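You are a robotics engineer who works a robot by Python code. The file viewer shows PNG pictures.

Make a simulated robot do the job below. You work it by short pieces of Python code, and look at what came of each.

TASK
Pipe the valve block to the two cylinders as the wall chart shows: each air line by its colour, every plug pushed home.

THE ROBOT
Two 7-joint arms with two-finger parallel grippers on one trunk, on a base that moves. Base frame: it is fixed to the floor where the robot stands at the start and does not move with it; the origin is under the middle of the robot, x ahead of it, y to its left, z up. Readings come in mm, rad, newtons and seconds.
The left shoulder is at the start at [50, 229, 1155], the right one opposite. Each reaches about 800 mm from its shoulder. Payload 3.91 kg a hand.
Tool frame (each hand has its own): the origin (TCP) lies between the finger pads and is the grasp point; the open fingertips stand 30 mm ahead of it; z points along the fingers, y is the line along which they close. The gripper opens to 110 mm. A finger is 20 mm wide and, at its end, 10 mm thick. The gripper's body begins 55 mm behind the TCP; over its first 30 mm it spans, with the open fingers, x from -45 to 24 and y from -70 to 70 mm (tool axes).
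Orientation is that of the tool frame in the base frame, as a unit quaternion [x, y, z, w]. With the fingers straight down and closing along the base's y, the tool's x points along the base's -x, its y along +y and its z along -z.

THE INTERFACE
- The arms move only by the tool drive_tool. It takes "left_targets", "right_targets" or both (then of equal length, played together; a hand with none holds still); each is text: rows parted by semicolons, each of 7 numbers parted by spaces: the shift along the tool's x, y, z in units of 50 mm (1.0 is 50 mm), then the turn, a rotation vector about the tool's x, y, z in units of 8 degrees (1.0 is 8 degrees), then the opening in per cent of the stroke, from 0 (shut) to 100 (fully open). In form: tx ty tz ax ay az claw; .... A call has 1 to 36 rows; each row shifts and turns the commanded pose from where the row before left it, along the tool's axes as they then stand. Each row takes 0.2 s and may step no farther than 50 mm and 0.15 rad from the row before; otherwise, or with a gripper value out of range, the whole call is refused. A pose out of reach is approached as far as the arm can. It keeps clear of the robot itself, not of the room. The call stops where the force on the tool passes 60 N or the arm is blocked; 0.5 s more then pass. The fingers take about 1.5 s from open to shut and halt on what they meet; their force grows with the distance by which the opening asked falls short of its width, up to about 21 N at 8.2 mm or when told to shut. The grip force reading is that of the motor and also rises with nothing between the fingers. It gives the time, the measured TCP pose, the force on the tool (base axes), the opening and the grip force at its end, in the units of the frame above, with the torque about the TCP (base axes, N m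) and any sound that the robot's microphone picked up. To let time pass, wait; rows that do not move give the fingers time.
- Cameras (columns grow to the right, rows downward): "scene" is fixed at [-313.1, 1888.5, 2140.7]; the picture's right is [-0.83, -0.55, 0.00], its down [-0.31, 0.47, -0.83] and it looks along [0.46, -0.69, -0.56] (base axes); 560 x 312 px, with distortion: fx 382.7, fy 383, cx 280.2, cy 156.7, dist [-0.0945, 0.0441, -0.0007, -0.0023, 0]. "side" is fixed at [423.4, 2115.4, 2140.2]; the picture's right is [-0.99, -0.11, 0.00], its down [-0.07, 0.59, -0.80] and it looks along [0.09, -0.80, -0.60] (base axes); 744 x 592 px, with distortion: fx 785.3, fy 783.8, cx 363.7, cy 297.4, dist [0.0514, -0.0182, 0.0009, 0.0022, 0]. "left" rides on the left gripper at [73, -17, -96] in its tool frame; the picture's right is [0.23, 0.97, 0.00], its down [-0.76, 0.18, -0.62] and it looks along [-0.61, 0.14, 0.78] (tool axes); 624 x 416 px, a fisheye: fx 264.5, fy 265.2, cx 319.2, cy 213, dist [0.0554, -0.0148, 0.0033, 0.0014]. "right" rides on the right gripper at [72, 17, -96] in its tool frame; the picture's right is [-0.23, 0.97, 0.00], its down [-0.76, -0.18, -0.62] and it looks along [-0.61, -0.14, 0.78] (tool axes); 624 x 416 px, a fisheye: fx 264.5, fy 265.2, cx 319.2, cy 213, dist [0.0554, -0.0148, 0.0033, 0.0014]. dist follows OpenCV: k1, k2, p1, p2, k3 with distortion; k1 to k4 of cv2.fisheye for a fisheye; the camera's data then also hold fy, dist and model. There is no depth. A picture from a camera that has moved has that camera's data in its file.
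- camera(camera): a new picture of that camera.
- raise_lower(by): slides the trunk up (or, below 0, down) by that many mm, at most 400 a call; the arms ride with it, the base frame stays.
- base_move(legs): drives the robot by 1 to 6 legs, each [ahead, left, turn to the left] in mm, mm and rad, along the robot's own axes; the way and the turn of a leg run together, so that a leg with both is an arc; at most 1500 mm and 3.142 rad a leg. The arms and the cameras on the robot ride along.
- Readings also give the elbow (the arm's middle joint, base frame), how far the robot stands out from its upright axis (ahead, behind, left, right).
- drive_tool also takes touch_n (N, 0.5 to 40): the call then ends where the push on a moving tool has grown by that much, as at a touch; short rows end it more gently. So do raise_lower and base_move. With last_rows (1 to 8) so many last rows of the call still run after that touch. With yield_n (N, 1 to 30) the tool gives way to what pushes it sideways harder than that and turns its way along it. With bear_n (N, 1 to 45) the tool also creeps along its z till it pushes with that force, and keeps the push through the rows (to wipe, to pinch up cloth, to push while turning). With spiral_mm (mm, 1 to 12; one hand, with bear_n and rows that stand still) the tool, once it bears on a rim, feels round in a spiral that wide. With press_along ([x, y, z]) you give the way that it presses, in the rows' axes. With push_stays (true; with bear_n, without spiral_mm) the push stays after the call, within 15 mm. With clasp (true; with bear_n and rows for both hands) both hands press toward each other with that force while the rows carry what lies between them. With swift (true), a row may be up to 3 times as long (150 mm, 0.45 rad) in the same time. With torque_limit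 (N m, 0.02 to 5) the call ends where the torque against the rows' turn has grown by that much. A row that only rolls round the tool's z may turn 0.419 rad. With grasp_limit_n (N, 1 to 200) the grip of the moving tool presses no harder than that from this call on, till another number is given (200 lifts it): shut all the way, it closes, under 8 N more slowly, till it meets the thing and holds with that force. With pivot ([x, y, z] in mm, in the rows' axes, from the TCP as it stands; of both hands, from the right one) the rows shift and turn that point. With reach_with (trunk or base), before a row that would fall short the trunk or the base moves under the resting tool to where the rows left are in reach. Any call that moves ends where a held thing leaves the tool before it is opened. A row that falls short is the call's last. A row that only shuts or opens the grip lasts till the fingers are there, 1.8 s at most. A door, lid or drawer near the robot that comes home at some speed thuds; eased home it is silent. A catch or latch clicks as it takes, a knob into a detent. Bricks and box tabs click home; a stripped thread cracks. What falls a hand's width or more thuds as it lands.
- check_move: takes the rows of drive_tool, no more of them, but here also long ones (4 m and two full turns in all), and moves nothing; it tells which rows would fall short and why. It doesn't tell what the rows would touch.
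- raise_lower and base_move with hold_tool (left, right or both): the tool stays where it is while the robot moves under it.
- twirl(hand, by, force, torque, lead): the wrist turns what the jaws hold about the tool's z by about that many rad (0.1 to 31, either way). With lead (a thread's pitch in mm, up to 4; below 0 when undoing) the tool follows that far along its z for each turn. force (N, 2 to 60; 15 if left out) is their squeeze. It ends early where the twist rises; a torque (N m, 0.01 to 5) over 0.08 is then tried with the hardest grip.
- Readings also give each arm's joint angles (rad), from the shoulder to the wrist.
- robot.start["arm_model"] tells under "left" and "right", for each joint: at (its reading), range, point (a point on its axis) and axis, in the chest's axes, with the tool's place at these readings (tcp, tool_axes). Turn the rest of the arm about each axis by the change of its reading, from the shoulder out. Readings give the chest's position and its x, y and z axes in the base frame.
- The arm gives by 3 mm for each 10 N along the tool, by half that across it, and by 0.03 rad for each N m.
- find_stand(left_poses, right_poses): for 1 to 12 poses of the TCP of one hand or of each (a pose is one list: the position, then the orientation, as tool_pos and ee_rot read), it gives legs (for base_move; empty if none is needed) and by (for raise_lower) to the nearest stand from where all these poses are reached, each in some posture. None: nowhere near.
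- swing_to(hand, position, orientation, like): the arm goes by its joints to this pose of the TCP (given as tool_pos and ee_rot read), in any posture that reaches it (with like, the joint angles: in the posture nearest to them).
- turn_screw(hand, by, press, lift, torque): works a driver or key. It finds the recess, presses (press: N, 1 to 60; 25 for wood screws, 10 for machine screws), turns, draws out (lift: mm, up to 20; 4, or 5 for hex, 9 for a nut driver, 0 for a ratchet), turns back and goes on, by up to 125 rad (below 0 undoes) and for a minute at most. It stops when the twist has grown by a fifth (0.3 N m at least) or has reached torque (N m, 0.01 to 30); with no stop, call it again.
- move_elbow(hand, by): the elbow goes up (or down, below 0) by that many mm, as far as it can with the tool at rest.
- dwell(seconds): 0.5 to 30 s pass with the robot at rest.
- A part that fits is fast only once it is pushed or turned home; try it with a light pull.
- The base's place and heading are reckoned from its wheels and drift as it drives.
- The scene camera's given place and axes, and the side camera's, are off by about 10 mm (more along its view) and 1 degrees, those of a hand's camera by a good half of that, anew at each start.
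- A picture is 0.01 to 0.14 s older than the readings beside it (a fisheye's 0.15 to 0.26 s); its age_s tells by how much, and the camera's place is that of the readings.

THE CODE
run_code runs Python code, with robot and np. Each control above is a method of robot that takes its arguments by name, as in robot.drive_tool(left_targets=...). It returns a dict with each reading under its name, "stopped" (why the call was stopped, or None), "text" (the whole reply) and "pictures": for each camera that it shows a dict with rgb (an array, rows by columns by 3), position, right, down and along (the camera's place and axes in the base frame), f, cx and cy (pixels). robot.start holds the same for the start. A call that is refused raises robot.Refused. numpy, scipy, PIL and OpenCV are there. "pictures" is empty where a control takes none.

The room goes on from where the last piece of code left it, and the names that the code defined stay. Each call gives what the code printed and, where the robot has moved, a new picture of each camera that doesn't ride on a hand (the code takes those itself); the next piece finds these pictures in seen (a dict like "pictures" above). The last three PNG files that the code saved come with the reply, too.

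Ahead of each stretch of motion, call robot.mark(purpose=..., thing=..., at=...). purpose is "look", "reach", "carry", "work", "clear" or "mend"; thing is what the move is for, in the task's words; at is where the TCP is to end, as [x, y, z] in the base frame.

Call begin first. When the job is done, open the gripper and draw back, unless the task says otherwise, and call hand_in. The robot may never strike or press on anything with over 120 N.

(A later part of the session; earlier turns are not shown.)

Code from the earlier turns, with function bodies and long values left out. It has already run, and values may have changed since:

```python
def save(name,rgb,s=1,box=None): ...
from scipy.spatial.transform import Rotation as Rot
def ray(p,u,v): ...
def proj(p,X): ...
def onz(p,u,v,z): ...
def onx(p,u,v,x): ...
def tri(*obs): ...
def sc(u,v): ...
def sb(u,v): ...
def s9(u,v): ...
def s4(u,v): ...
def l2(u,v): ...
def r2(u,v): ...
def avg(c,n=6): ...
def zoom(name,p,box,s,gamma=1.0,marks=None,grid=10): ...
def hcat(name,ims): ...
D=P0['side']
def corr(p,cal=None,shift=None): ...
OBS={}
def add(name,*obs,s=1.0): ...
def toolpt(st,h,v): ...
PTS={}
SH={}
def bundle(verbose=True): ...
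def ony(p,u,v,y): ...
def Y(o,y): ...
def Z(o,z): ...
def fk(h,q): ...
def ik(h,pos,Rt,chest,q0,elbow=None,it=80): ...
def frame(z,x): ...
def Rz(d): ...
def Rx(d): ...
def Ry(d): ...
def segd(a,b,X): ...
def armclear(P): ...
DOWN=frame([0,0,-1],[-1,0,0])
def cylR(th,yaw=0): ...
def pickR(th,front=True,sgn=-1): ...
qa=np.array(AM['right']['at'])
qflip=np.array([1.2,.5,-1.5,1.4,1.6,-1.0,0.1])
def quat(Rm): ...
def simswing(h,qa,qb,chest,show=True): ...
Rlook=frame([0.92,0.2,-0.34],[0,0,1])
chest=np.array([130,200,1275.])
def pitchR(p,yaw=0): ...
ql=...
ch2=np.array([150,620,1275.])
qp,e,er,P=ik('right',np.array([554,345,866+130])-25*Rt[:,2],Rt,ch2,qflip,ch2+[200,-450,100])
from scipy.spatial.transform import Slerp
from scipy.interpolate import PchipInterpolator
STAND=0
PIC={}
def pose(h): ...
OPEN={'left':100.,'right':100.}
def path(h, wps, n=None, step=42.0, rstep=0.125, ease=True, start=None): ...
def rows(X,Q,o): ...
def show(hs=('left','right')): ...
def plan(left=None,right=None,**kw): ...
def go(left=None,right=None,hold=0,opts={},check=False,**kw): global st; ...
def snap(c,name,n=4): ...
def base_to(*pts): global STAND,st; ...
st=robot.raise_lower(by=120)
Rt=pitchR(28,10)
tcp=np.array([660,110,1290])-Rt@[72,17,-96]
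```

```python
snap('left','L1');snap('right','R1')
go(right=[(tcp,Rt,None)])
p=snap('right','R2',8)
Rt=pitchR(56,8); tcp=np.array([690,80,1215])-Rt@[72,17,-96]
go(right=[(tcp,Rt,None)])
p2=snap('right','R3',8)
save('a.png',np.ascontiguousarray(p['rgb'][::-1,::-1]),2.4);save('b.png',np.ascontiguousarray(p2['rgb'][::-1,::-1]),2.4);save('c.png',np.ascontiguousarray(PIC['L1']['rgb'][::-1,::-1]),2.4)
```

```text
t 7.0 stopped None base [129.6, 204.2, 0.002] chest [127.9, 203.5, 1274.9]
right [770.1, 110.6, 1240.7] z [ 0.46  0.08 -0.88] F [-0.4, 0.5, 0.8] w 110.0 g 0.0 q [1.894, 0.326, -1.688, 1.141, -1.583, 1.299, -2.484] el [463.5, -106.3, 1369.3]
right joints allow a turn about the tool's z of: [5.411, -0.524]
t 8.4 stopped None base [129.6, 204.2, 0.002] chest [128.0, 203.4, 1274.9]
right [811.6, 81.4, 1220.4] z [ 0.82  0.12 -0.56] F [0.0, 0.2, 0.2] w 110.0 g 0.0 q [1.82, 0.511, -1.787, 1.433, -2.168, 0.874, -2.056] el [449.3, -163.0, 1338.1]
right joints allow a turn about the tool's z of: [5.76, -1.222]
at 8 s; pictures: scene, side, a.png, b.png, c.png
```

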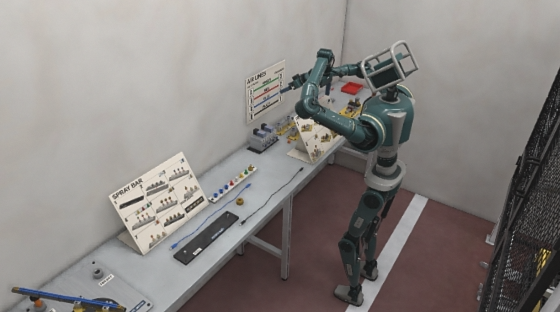

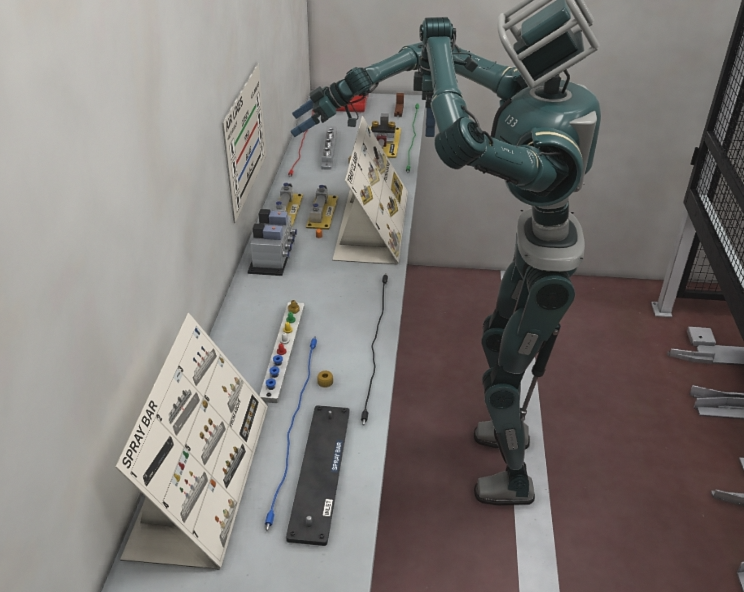

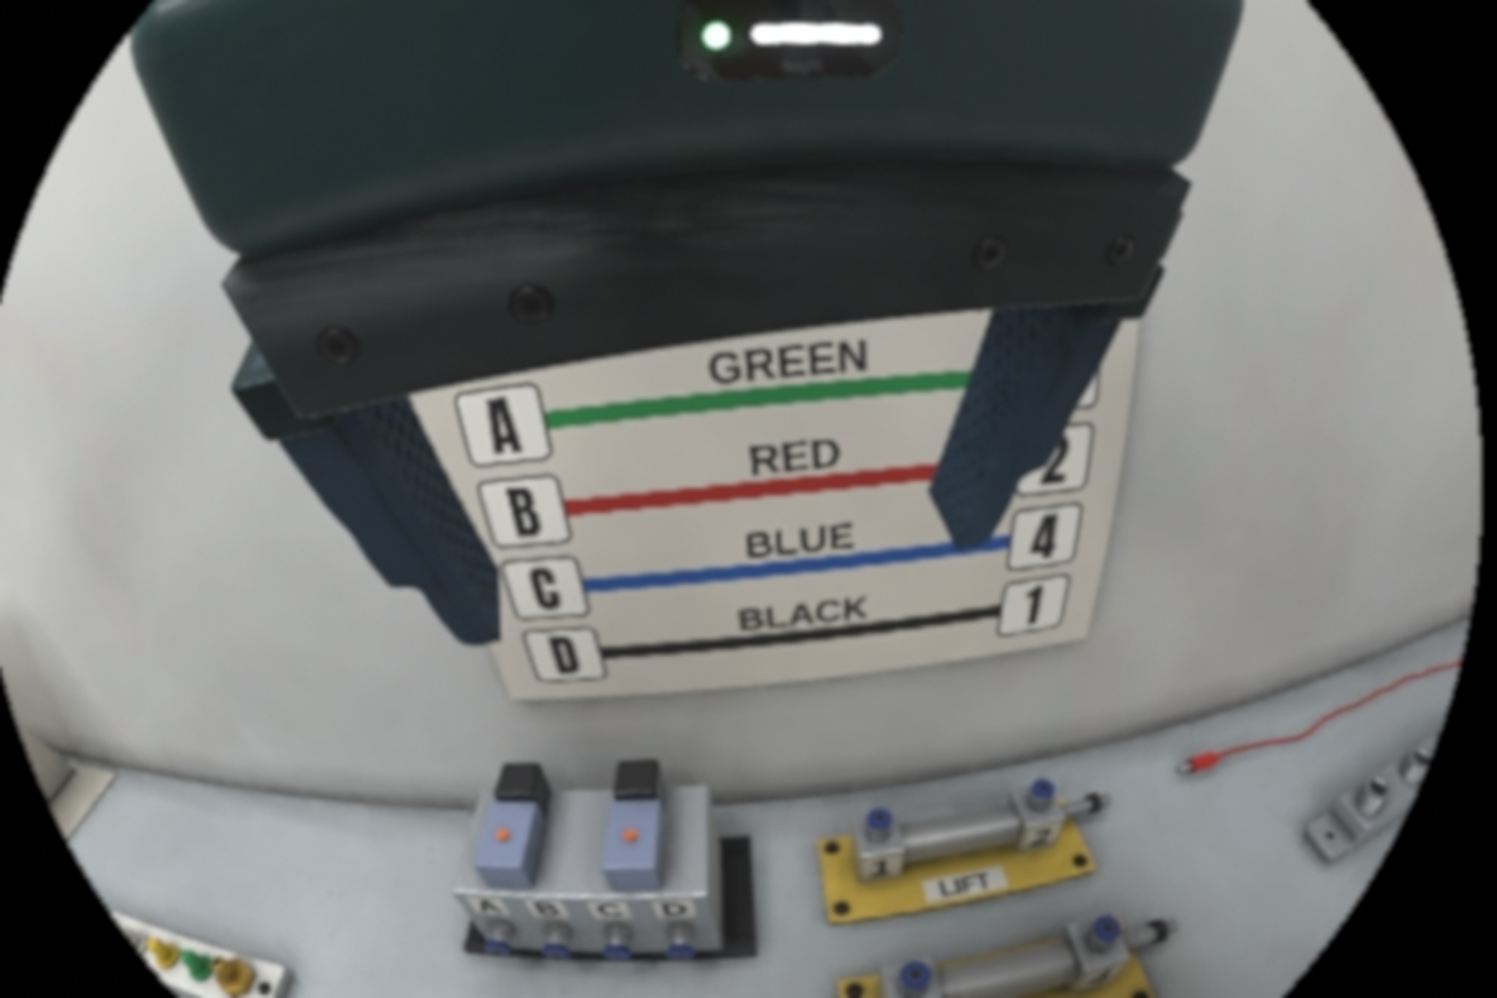

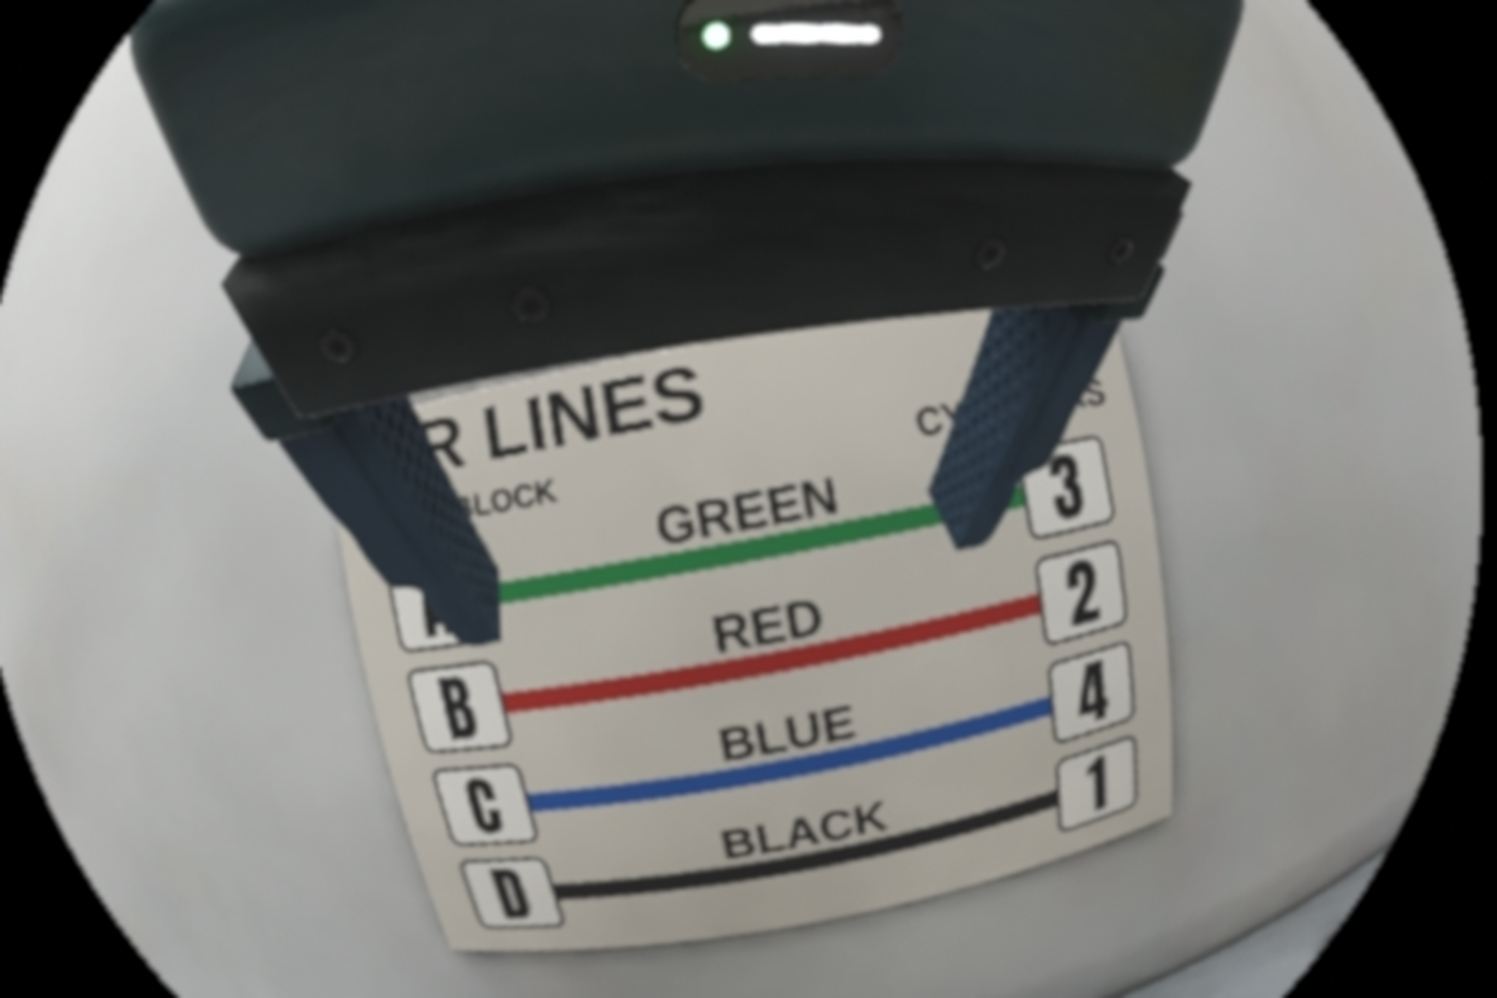

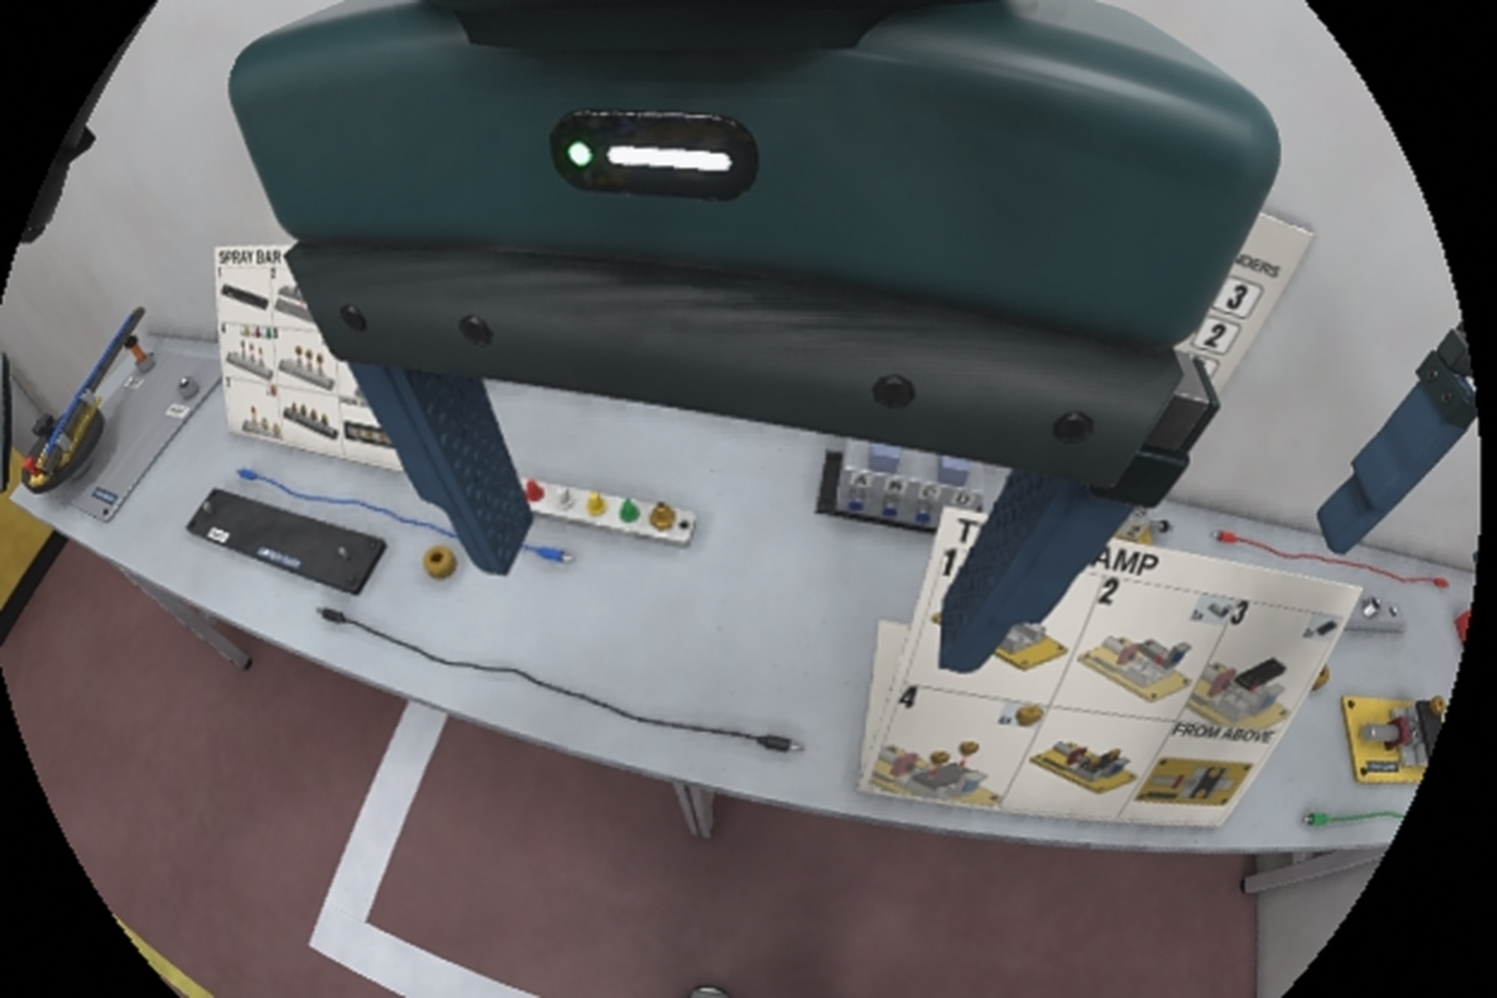

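```python
zoom('a.png',PIC['R2'],(130,0,440,110),5,grid=20)
L1=PIC['L1']
hcat('b.png',[zoom(None,L1,(280,85,325,125),12),zoom(None,L1,(465,140,505,180),12),zoom(None,L1,(375,165,415,205),12)])
hcat('c.png',[zoom(None,L1,(205,185,290,240),9),zoom(None,L1,(500,200,540,240),12)])
```

```text
at 8 s; pictures: a.png, b.png, c.png
```

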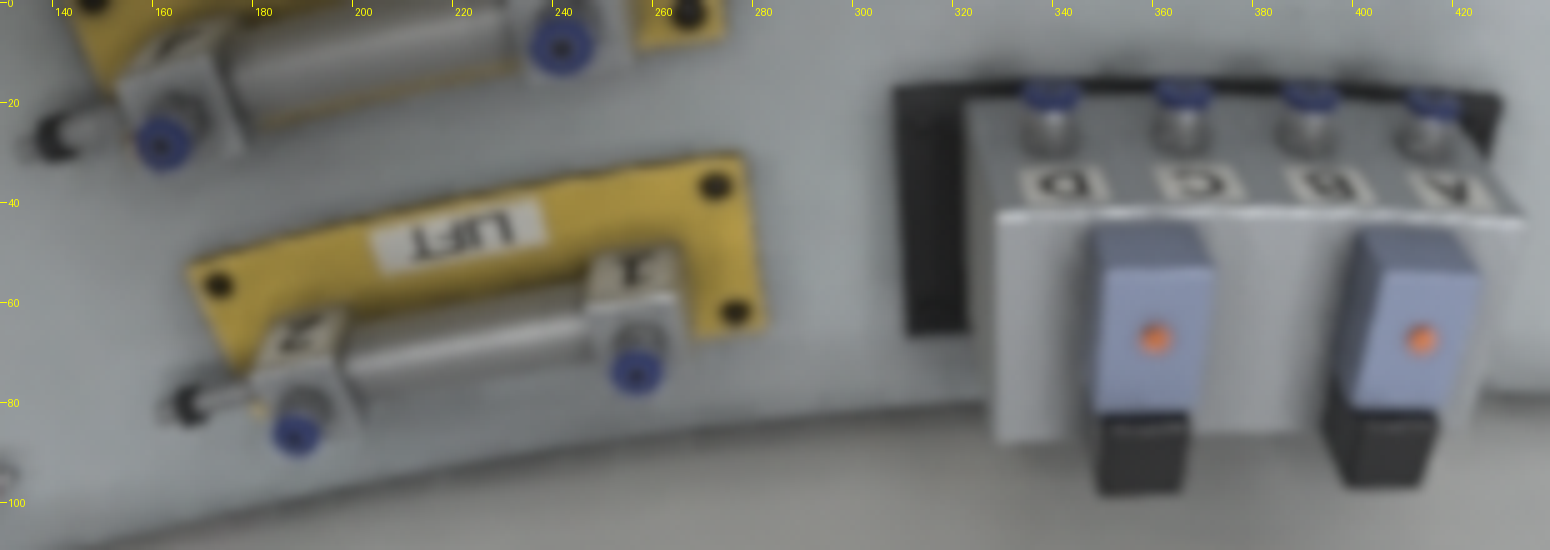

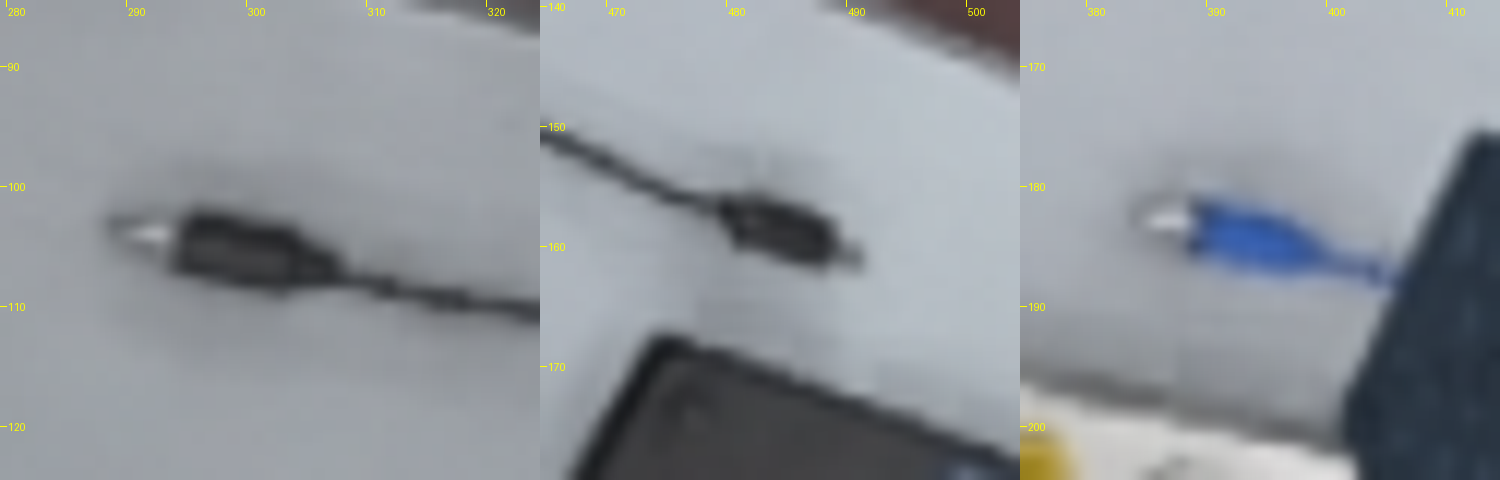

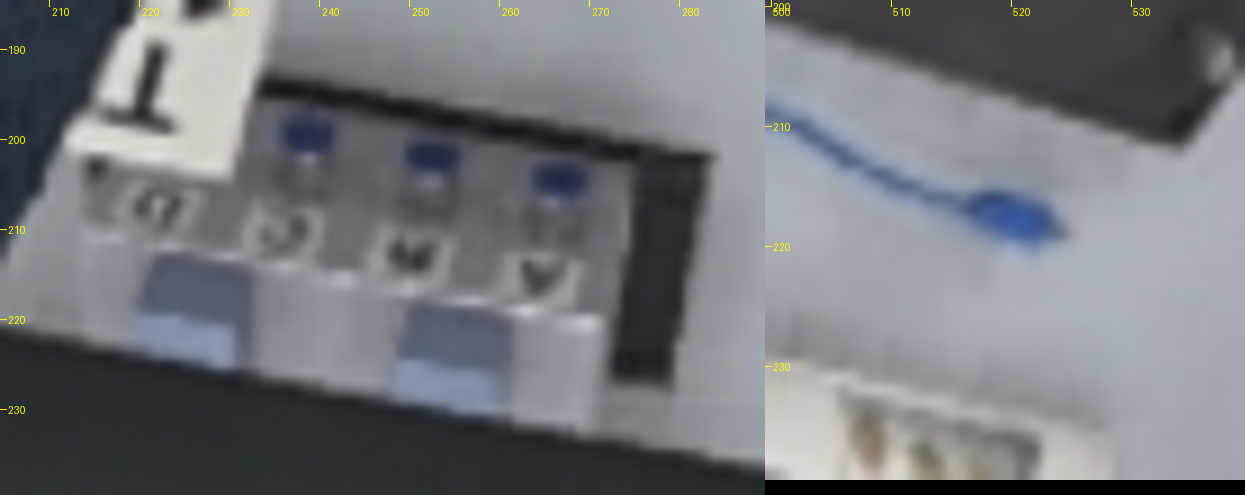

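```python
R2=PIC['R2'];R3=PIC['R3']
for k in ('liftN','liftF','clampN','v1','v4','blk1','blk2'): OBS.pop(k,None)
add('p1',(R2,256.4,73.6),(D,278,202.3),sc(410,518));add('p2',(R2,188.3,86.8),(D,285.3,183.7),sc(480,467))
add('p3',(R2,241.3,8.7),(D,315,204.4),sc(513,551));add('p4',(R2,161.5,28.2),(D,321,185.6))
add('cA',(R2,415.5,20.5),(L1,266.5,204.5),(D,287.3,254));add('cB',(R2,391,19.3),(L1,252.5,202),(D,289.7,246.5))
add('cC',(R2,365.8,18.6),(L1,238.5,199.5),(D,292.4,239));add('cD',(R2,339.5,18.8),(D,295,231.3))
add('oA',(R2,413.3,67.3),(D,273,227.3));add('oC',(R2,360,67),(D,278.5,213))
add('bL_far',(R2,173,56.4),(D,298.8,194.3));add('bC_nb',(R2,266.7,2.3),(D,309,224.2))
add('bL_nf',(R2,272,36.6));add('bL_nb',(R2,276,62));add('bC_ff',(D,333.6,196.3));add('bC_nf',(D,325.7,225.2))
add('mTN',(R2,434,44.5),(L1,271,220.5),(D,280,244.3));add('mTF',(R2,329,42.7),(L1,213.5,210.5))
add('baseN',(R2,429.5,19),(L1,283.7,202),(D,282,273))
def fl(p,u,v): return (p,623-(u/2.4-.29),415-(v/2.4-.29))
add('blackA',(L1,299.5,105.3));add('blackB',(L1,484.8,158.7));add('blueA',(L1,393,184.3));add('blueB',(L1,520,217.5))
add('cardNF',fl(L1,859,790));add('cardFF',fl(L1,1219,826));add('cardTN',(L1,230,204));add('cardTF',fl(L1,1360,586));add('cardBN',fl(L1,879,621))
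add('redA',fl(L1,1227,538),fl(R2,1203,762));add('redB',fl(L1,1440,582));add('greenA',fl(L1,1317,820));add('nut',fl(L1,440,562))
add('ch3',fl(R2,512,699),fl(R3,452,949));add('ch4',fl(R2,1087,637),fl(R3,1172,814));add('ch2',fl(L1,1313,231))
bundle()
def C(p): return corr(p,None,SH.get(p.get('stand',0)))
print([onz(corr(L1),u,v,868).round(1) for u,v in [(288.3,103.3),(294.3,104.3),(304.3,106),(308,107),(299,102.3),(298.5,108.3)]])
print([onz(C(R2),u,v,980).round(1) for u,v in [(349,52.7),(372,52.7),(366,98),(349,98),(405,53.5),(425,54)]])
```

```text
cardFF left None [-0.49 -2.42]
greenA left None [ 0.62 -2.16]
redA left L1 [1.87 1.11]
ch3 right R2 [0.49 2.29]
rms 0.5581031518986765 {'scene': array([  4.21,   2.33, -12.2 ,   0.56,   0.34,  -0.63]), 'side': array([ 9.86, -3.2 ,  0.17, -0.31, -0.04,  0.68]), 'left': array([-0.79,  3.99, -9.26, -0.9 , -0.51, -0.2 ]), 'right': array([ 0.94, -1.5 , -3.25, -0.04,  0.33, -0.2 ])} {1: array([-1.32,  2.34, -0.06])}
blackA [556.6 330.3 866.6]
blackB [557.1 864.5 867.2]
cardNF [525.7 245.1 867.4]
cardFF [ 526.1 -170.5  864.4]
cardTN [ 671.6  245.1 1125.1]
cardTF [ 669.4 -165.9 1129.5]
cardBN [714.8 245.7 865.3]
orange [774.3 123.4 874.6]
greenA [ 533.2 -334.   865. ]
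greenB [ 528.  -858.7  869.6]
redA [ 927.5 -248.   877. ]
redB [ 930.  -782.2  875.5]
blueA [710.4 626.5 870.2]
blueB [ 713.4 1161.1  870.2]
ch1 [ 976.   289.5 1305.1]
ch2 [ 976.5 -130.2 1301.9]
ch3 [ 978.5  287.4 1005.4]
ch4 [ 973.1 -119.8 1006.6]
nut [662.3 757.9 873.6]
corner [ 496.2 -979.8  863.6]
p1 [909.4  43.3 927.2]
p2 [908.3 -72.3 929.9]
p3 [796.4  43.5 927.4]
p4 [795.1 -70.4 930.9]
cA [835.7 293.2 908. ]
cB [836.2 253.6 907.7]
cC [835.6 214.3 908.7]
cD [835.  175.5 910.4]
oA [875.3 272.7 981.7]
oC [874.9 194.2 981.6]
bL_far [873.1 -99.5 878.4]
bC_nb [813.3  72.7 873.9]
mTN [851.7 311.8 951.4]
mTF [849.3 154.5 955.4]
baseN [847.  336.4 870.7]
[array([557.4, 301.8, 868. ]), array([556.9, 316. , 868. ]), array([556.1, 339.7, 868. ]), array([556.6, 348.7, 868. ]), array([549.8, 325.9, 868. ]), array([564.5, 327.5, 868. ])]
[array([851.8, 177.7, 980. ]), array([852.5, 208.8, 980. ]), array([935.4, 209.9, 980. ]), array([933.6, 183. , 980. ]), array([853.1, 255.6, 980. ]), array([852.4, 285.6, 980. ])]
at 8 s; pictures: none, as the robot has not moved
```

```python
RL=pickR(0,front=False,sgn=1); RP=pickR(45)
print(RL,RP)
robot.mark(purpose='reach',thing='black air line',at=[557,861,888])
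base_to((150,620))
chest=np.array(st['chest position'])
go(left=[([557,850,985],RL,40)])
robot.mark(purpose='reach',thing='black air line',at=[557,350,890])
tgt=np.array([557,335+45,866+95])-25*RP[:,2]
qp,e,er,P=ik('right',tgt,RP,chest,qflip,chest+[200,-450,100]);print(qp,tgt)
simswing('right',np.array(st['right_joint angles']),qp,chest)
p=snap('left','L4');zoom('a.png',p,(0,0,624,416),2,grid=50)
```

```text
[[-0. -1.  0.]
 [-1.  0.  0.]
 [ 0.  0. -1.]] [[ 0.   -1.    0.  ]
 [-0.71 -0.   -0.71]
 [ 0.71  0.   -0.71]]
t 12.5 stopped None base [148.9, 614.9, 0.003] chest [149.2, 616.4, 1275.0]
left [465.8, 769.9, 1374.7] z [ 0. -0. -1.] F [0.6, -0.1, -0.5] w 110.1 g 0.2 q [2.194, 0.696, -1.314, 1.843, -0.869, 2.011, -1.765] el [397.0, 1030.0, 1425.1]
right [831.7, 495.0, 1219.9] z [ 0.82  0.12 -0.56] F [-1.1, 0.1, -0.6] w 110.0 g 0.1 q [1.82, 0.511, -1.787, 1.431, -2.166, 0.874, -2.058] el [471.3, 248.7, 1336.7]
t 16.1 stopped None base [148.9, 614.8, 0.003] chest [148.0, 615.1, 1273.7]
left [559.2, 852.4, 983.8] z [ 0.    0.01 -1.  ] F [-0.7, 1.0, -0.3] w 39.9 g 0.1 q [1.689, 0.918, -2.044, 1.958, -1.653, 1.196, -0.536] el [399.5, 1081.7, 1285.5]
left joints allow a turn about the tool's z of: [2.443, -3.491]
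[ 1.6   0.39 -2.15  1.76  1.36 -1.79 -0.15] [557.   397.68 978.68]
   [ 831.  496. 1223.] [ 0.82  0.12 -0.56] cam [ 712.  479. 1216.] el [ 471.  253. 1341.] 296
   [ 794.  569. 1190.] [ 0.66  0.45 -0.6 ] cam [ 676.  545. 1204.] el [ 474.  256. 1335.] 300
   [ 760.  625. 1188.] [ 0.52  0.7  -0.49] cam [ 649.  595. 1222.] el [ 477.  260. 1328.] 294
   [ 746.  656. 1202.] [ 0.49  0.82 -0.3 ] cam [ 645.  619. 1255.] el [ 480.  263. 1322.] 289
   [ 754.  659. 1210.] [ 0.59  0.8  -0.13] cam [ 666.  615. 1280.] el [ 482.  266. 1315.] 287
   [ 775.  637. 1197.] [ 0.76  0.65 -0.08] cam [ 700.  587. 1277.] el [ 485.  270. 1308.] 286
   [ 788.  596. 1154.] [ 0.9   0.4  -0.19] cam [ 723.  544. 1241.] el [ 487.  273. 1301.] 287
   [ 776.  543. 1091.] [ 0.9   0.1  -0.41] cam [ 719.  495. 1186.] el [ 489.  276. 1294.] 286
   [ 729.  487. 1027.] [ 0.73 -0.22 -0.65] cam [ 681.  453. 1133.] el [ 490.  279. 1287.] 247
   [650. 436. 984.] [ 0.4  -0.5  -0.77] cam [ 620.  425. 1101.] el [ 492.  283. 1280.] 178
   [557. 398. 979.] [ 0.   -0.71 -0.71] cam [ 557.  414. 1098.] el [ 493.  286. 1273.] 133
dev 180.26695011049677
at 16 s; pictures: scene, side, a.png
```

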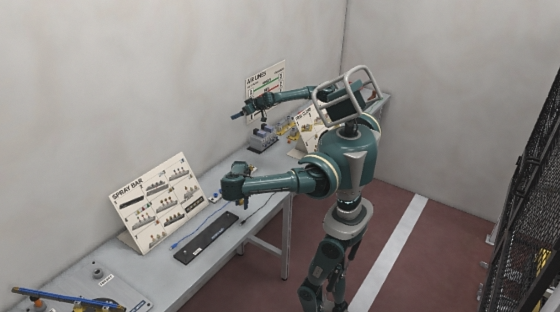

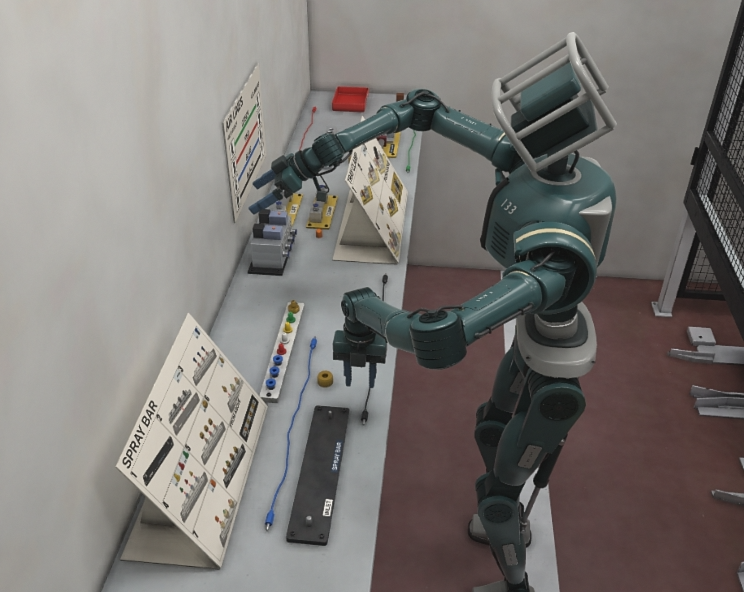

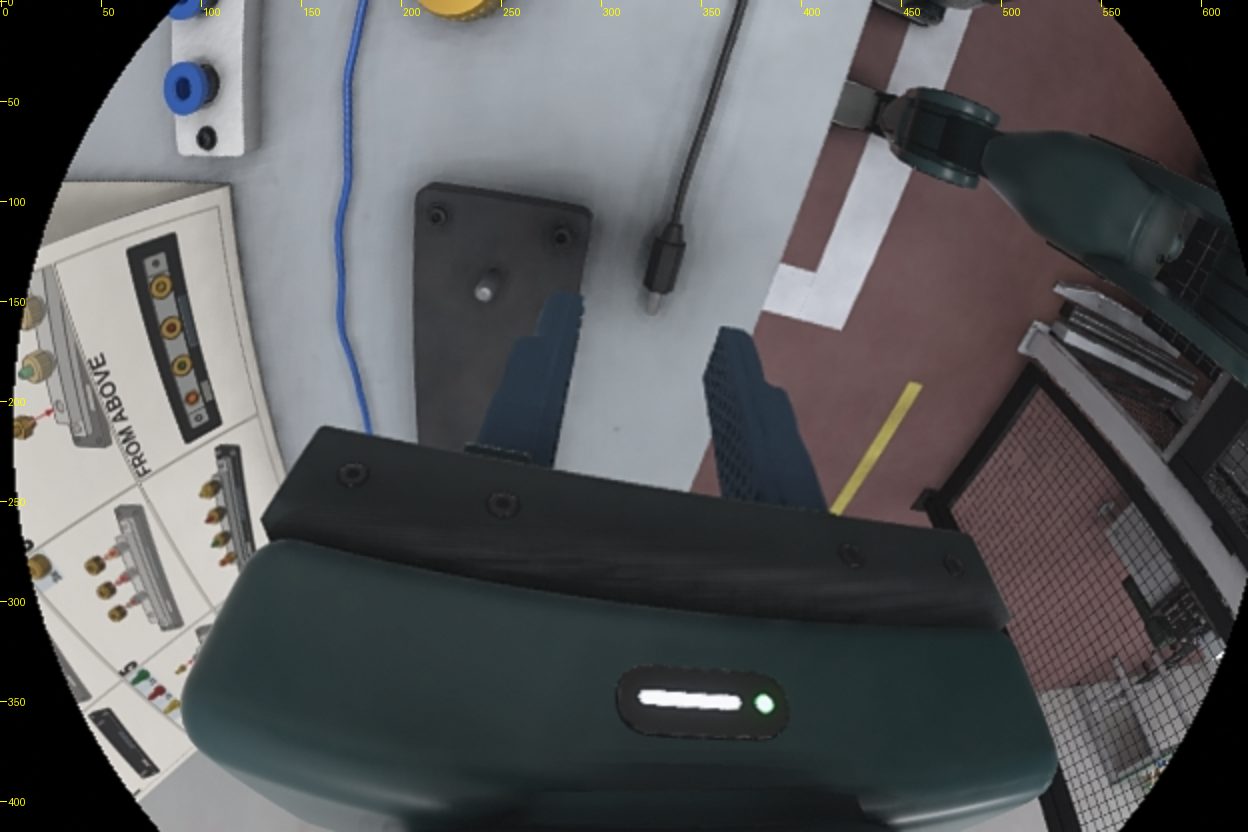

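```python
snap('right','R4')
st=robot.swing_to(hand='right',position=[float(v) for v in tgt],orientation=quat(RP),like=[float(v) for v in qp]); show()
p=snap('right','R5',6);snap('left','L5',6)
zoom('a.png',p,(0,0,624,416),2,grid=50)
u,v=proj(corr(p),PTS['blackA']).astype(int)
hcat('b.png',[zoom(None,PIC['L5'],(280,100,380,200),8,.6),zoom(None,p,(u-50,v-50,u+50,v+50),8,.6)])
```

```text
t 21.1 stopped None base [148.9, 614.8, 0.003] chest [150.0, 613.5, 1271.0]
left [559.2, 852.4, 983.8] z [ 0.    0.01 -1.  ] F [0.2, 1.0, 0.2] w 39.9 g 0.0 q [1.705, 0.915, -2.061, 1.962, -1.646, 1.189, -0.536] el [399.9, 1080.2, 1290.5]
right [556.7, 397.5, 980.2] z [ 0.   -0.71 -0.71] F [0.8, 0.7, -0.1] w 110.0 g 0.0 q [1.581, 0.403, -2.105, 1.772, 1.335, -1.827, -0.159] el [491.7, 279.6, 1262.4]
at 21 s; pictures: scene, side, a.png, b.png
```

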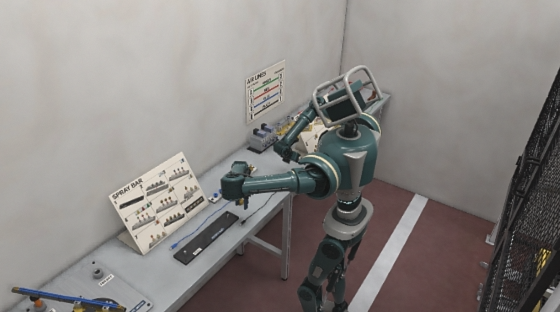

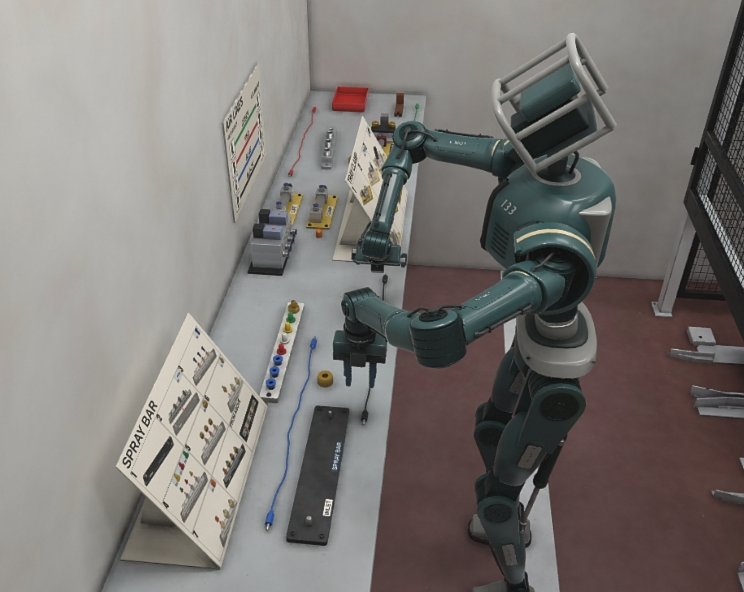

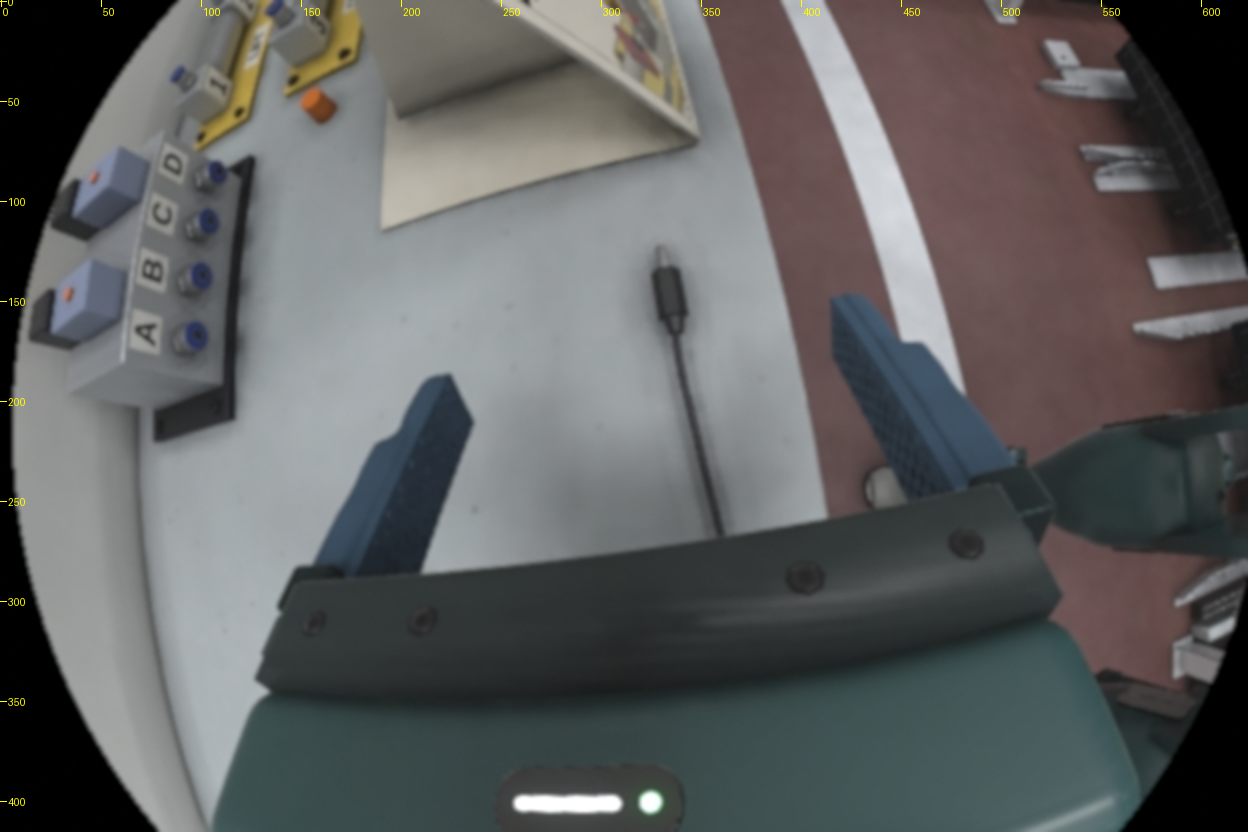

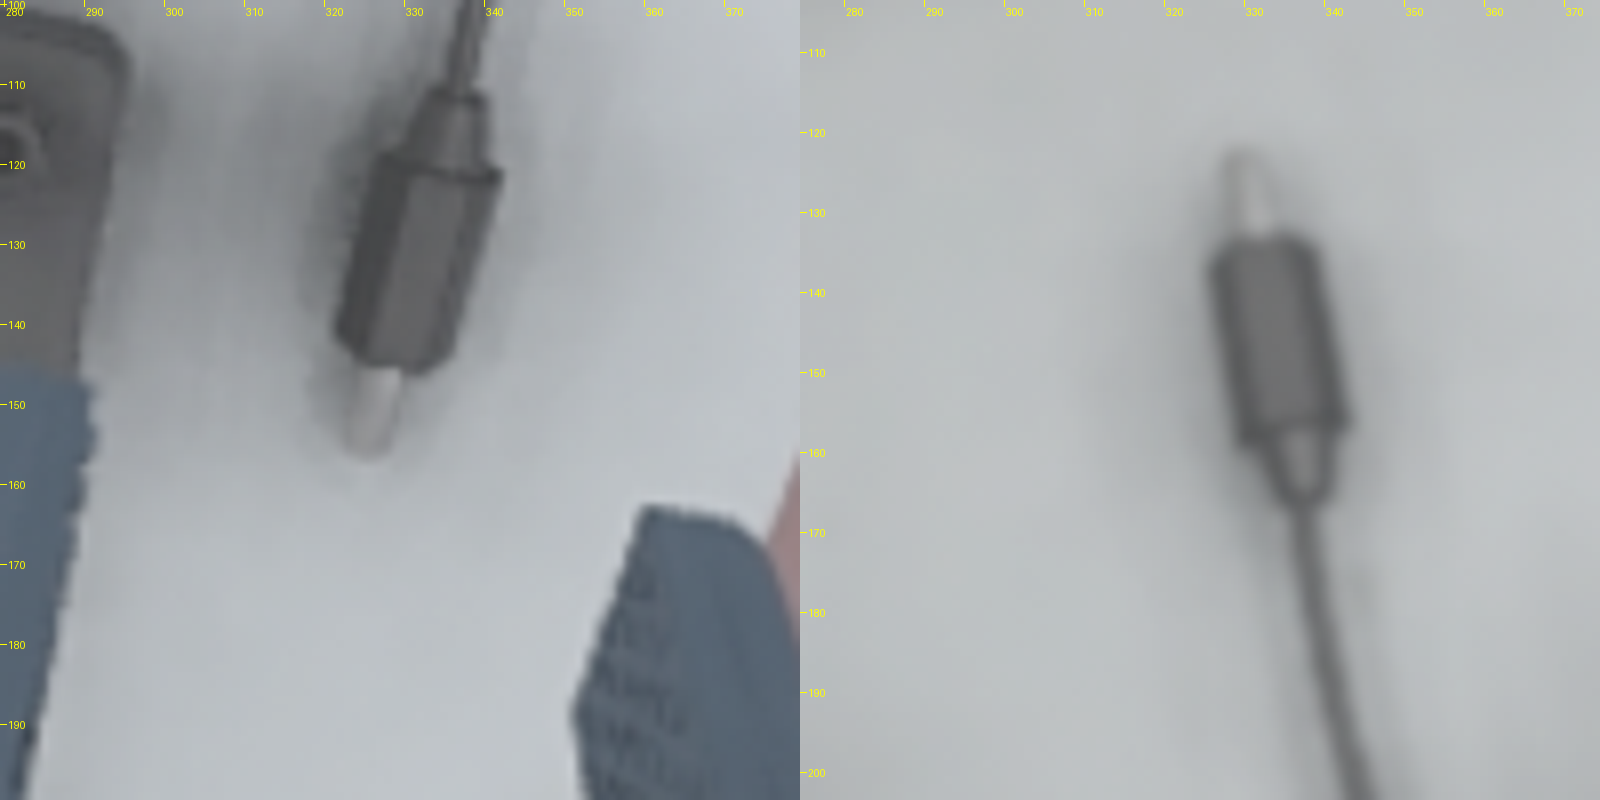

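```python
R5=PIC['R5'];R4=PIC['R4'];L5=PIC['L5']
nm=['cA','cB','cC','cD','oA','oC','mTN','mTF','baseN','p1','p3','orange','bC_nb','cardBN','cardNF']
zoom('a.png',R5,(10,0,210,225),6,.8,proj(corr(R5),[PTS[n] for n in nm]))
zoom('b.png',R4,(0,0,624,260),2,.8,proj(corr(R4),[PTS[n] for n in nm+['ch3','ch4']]),grid=50)
hcat('c.png',[zoom(None,L5,(255,135,305,205),10,.5),zoom(None,L5,(340,150,390,220),10,.5)])
```

```text
at 21 s; pictures: a.png, b.png, c.png
```

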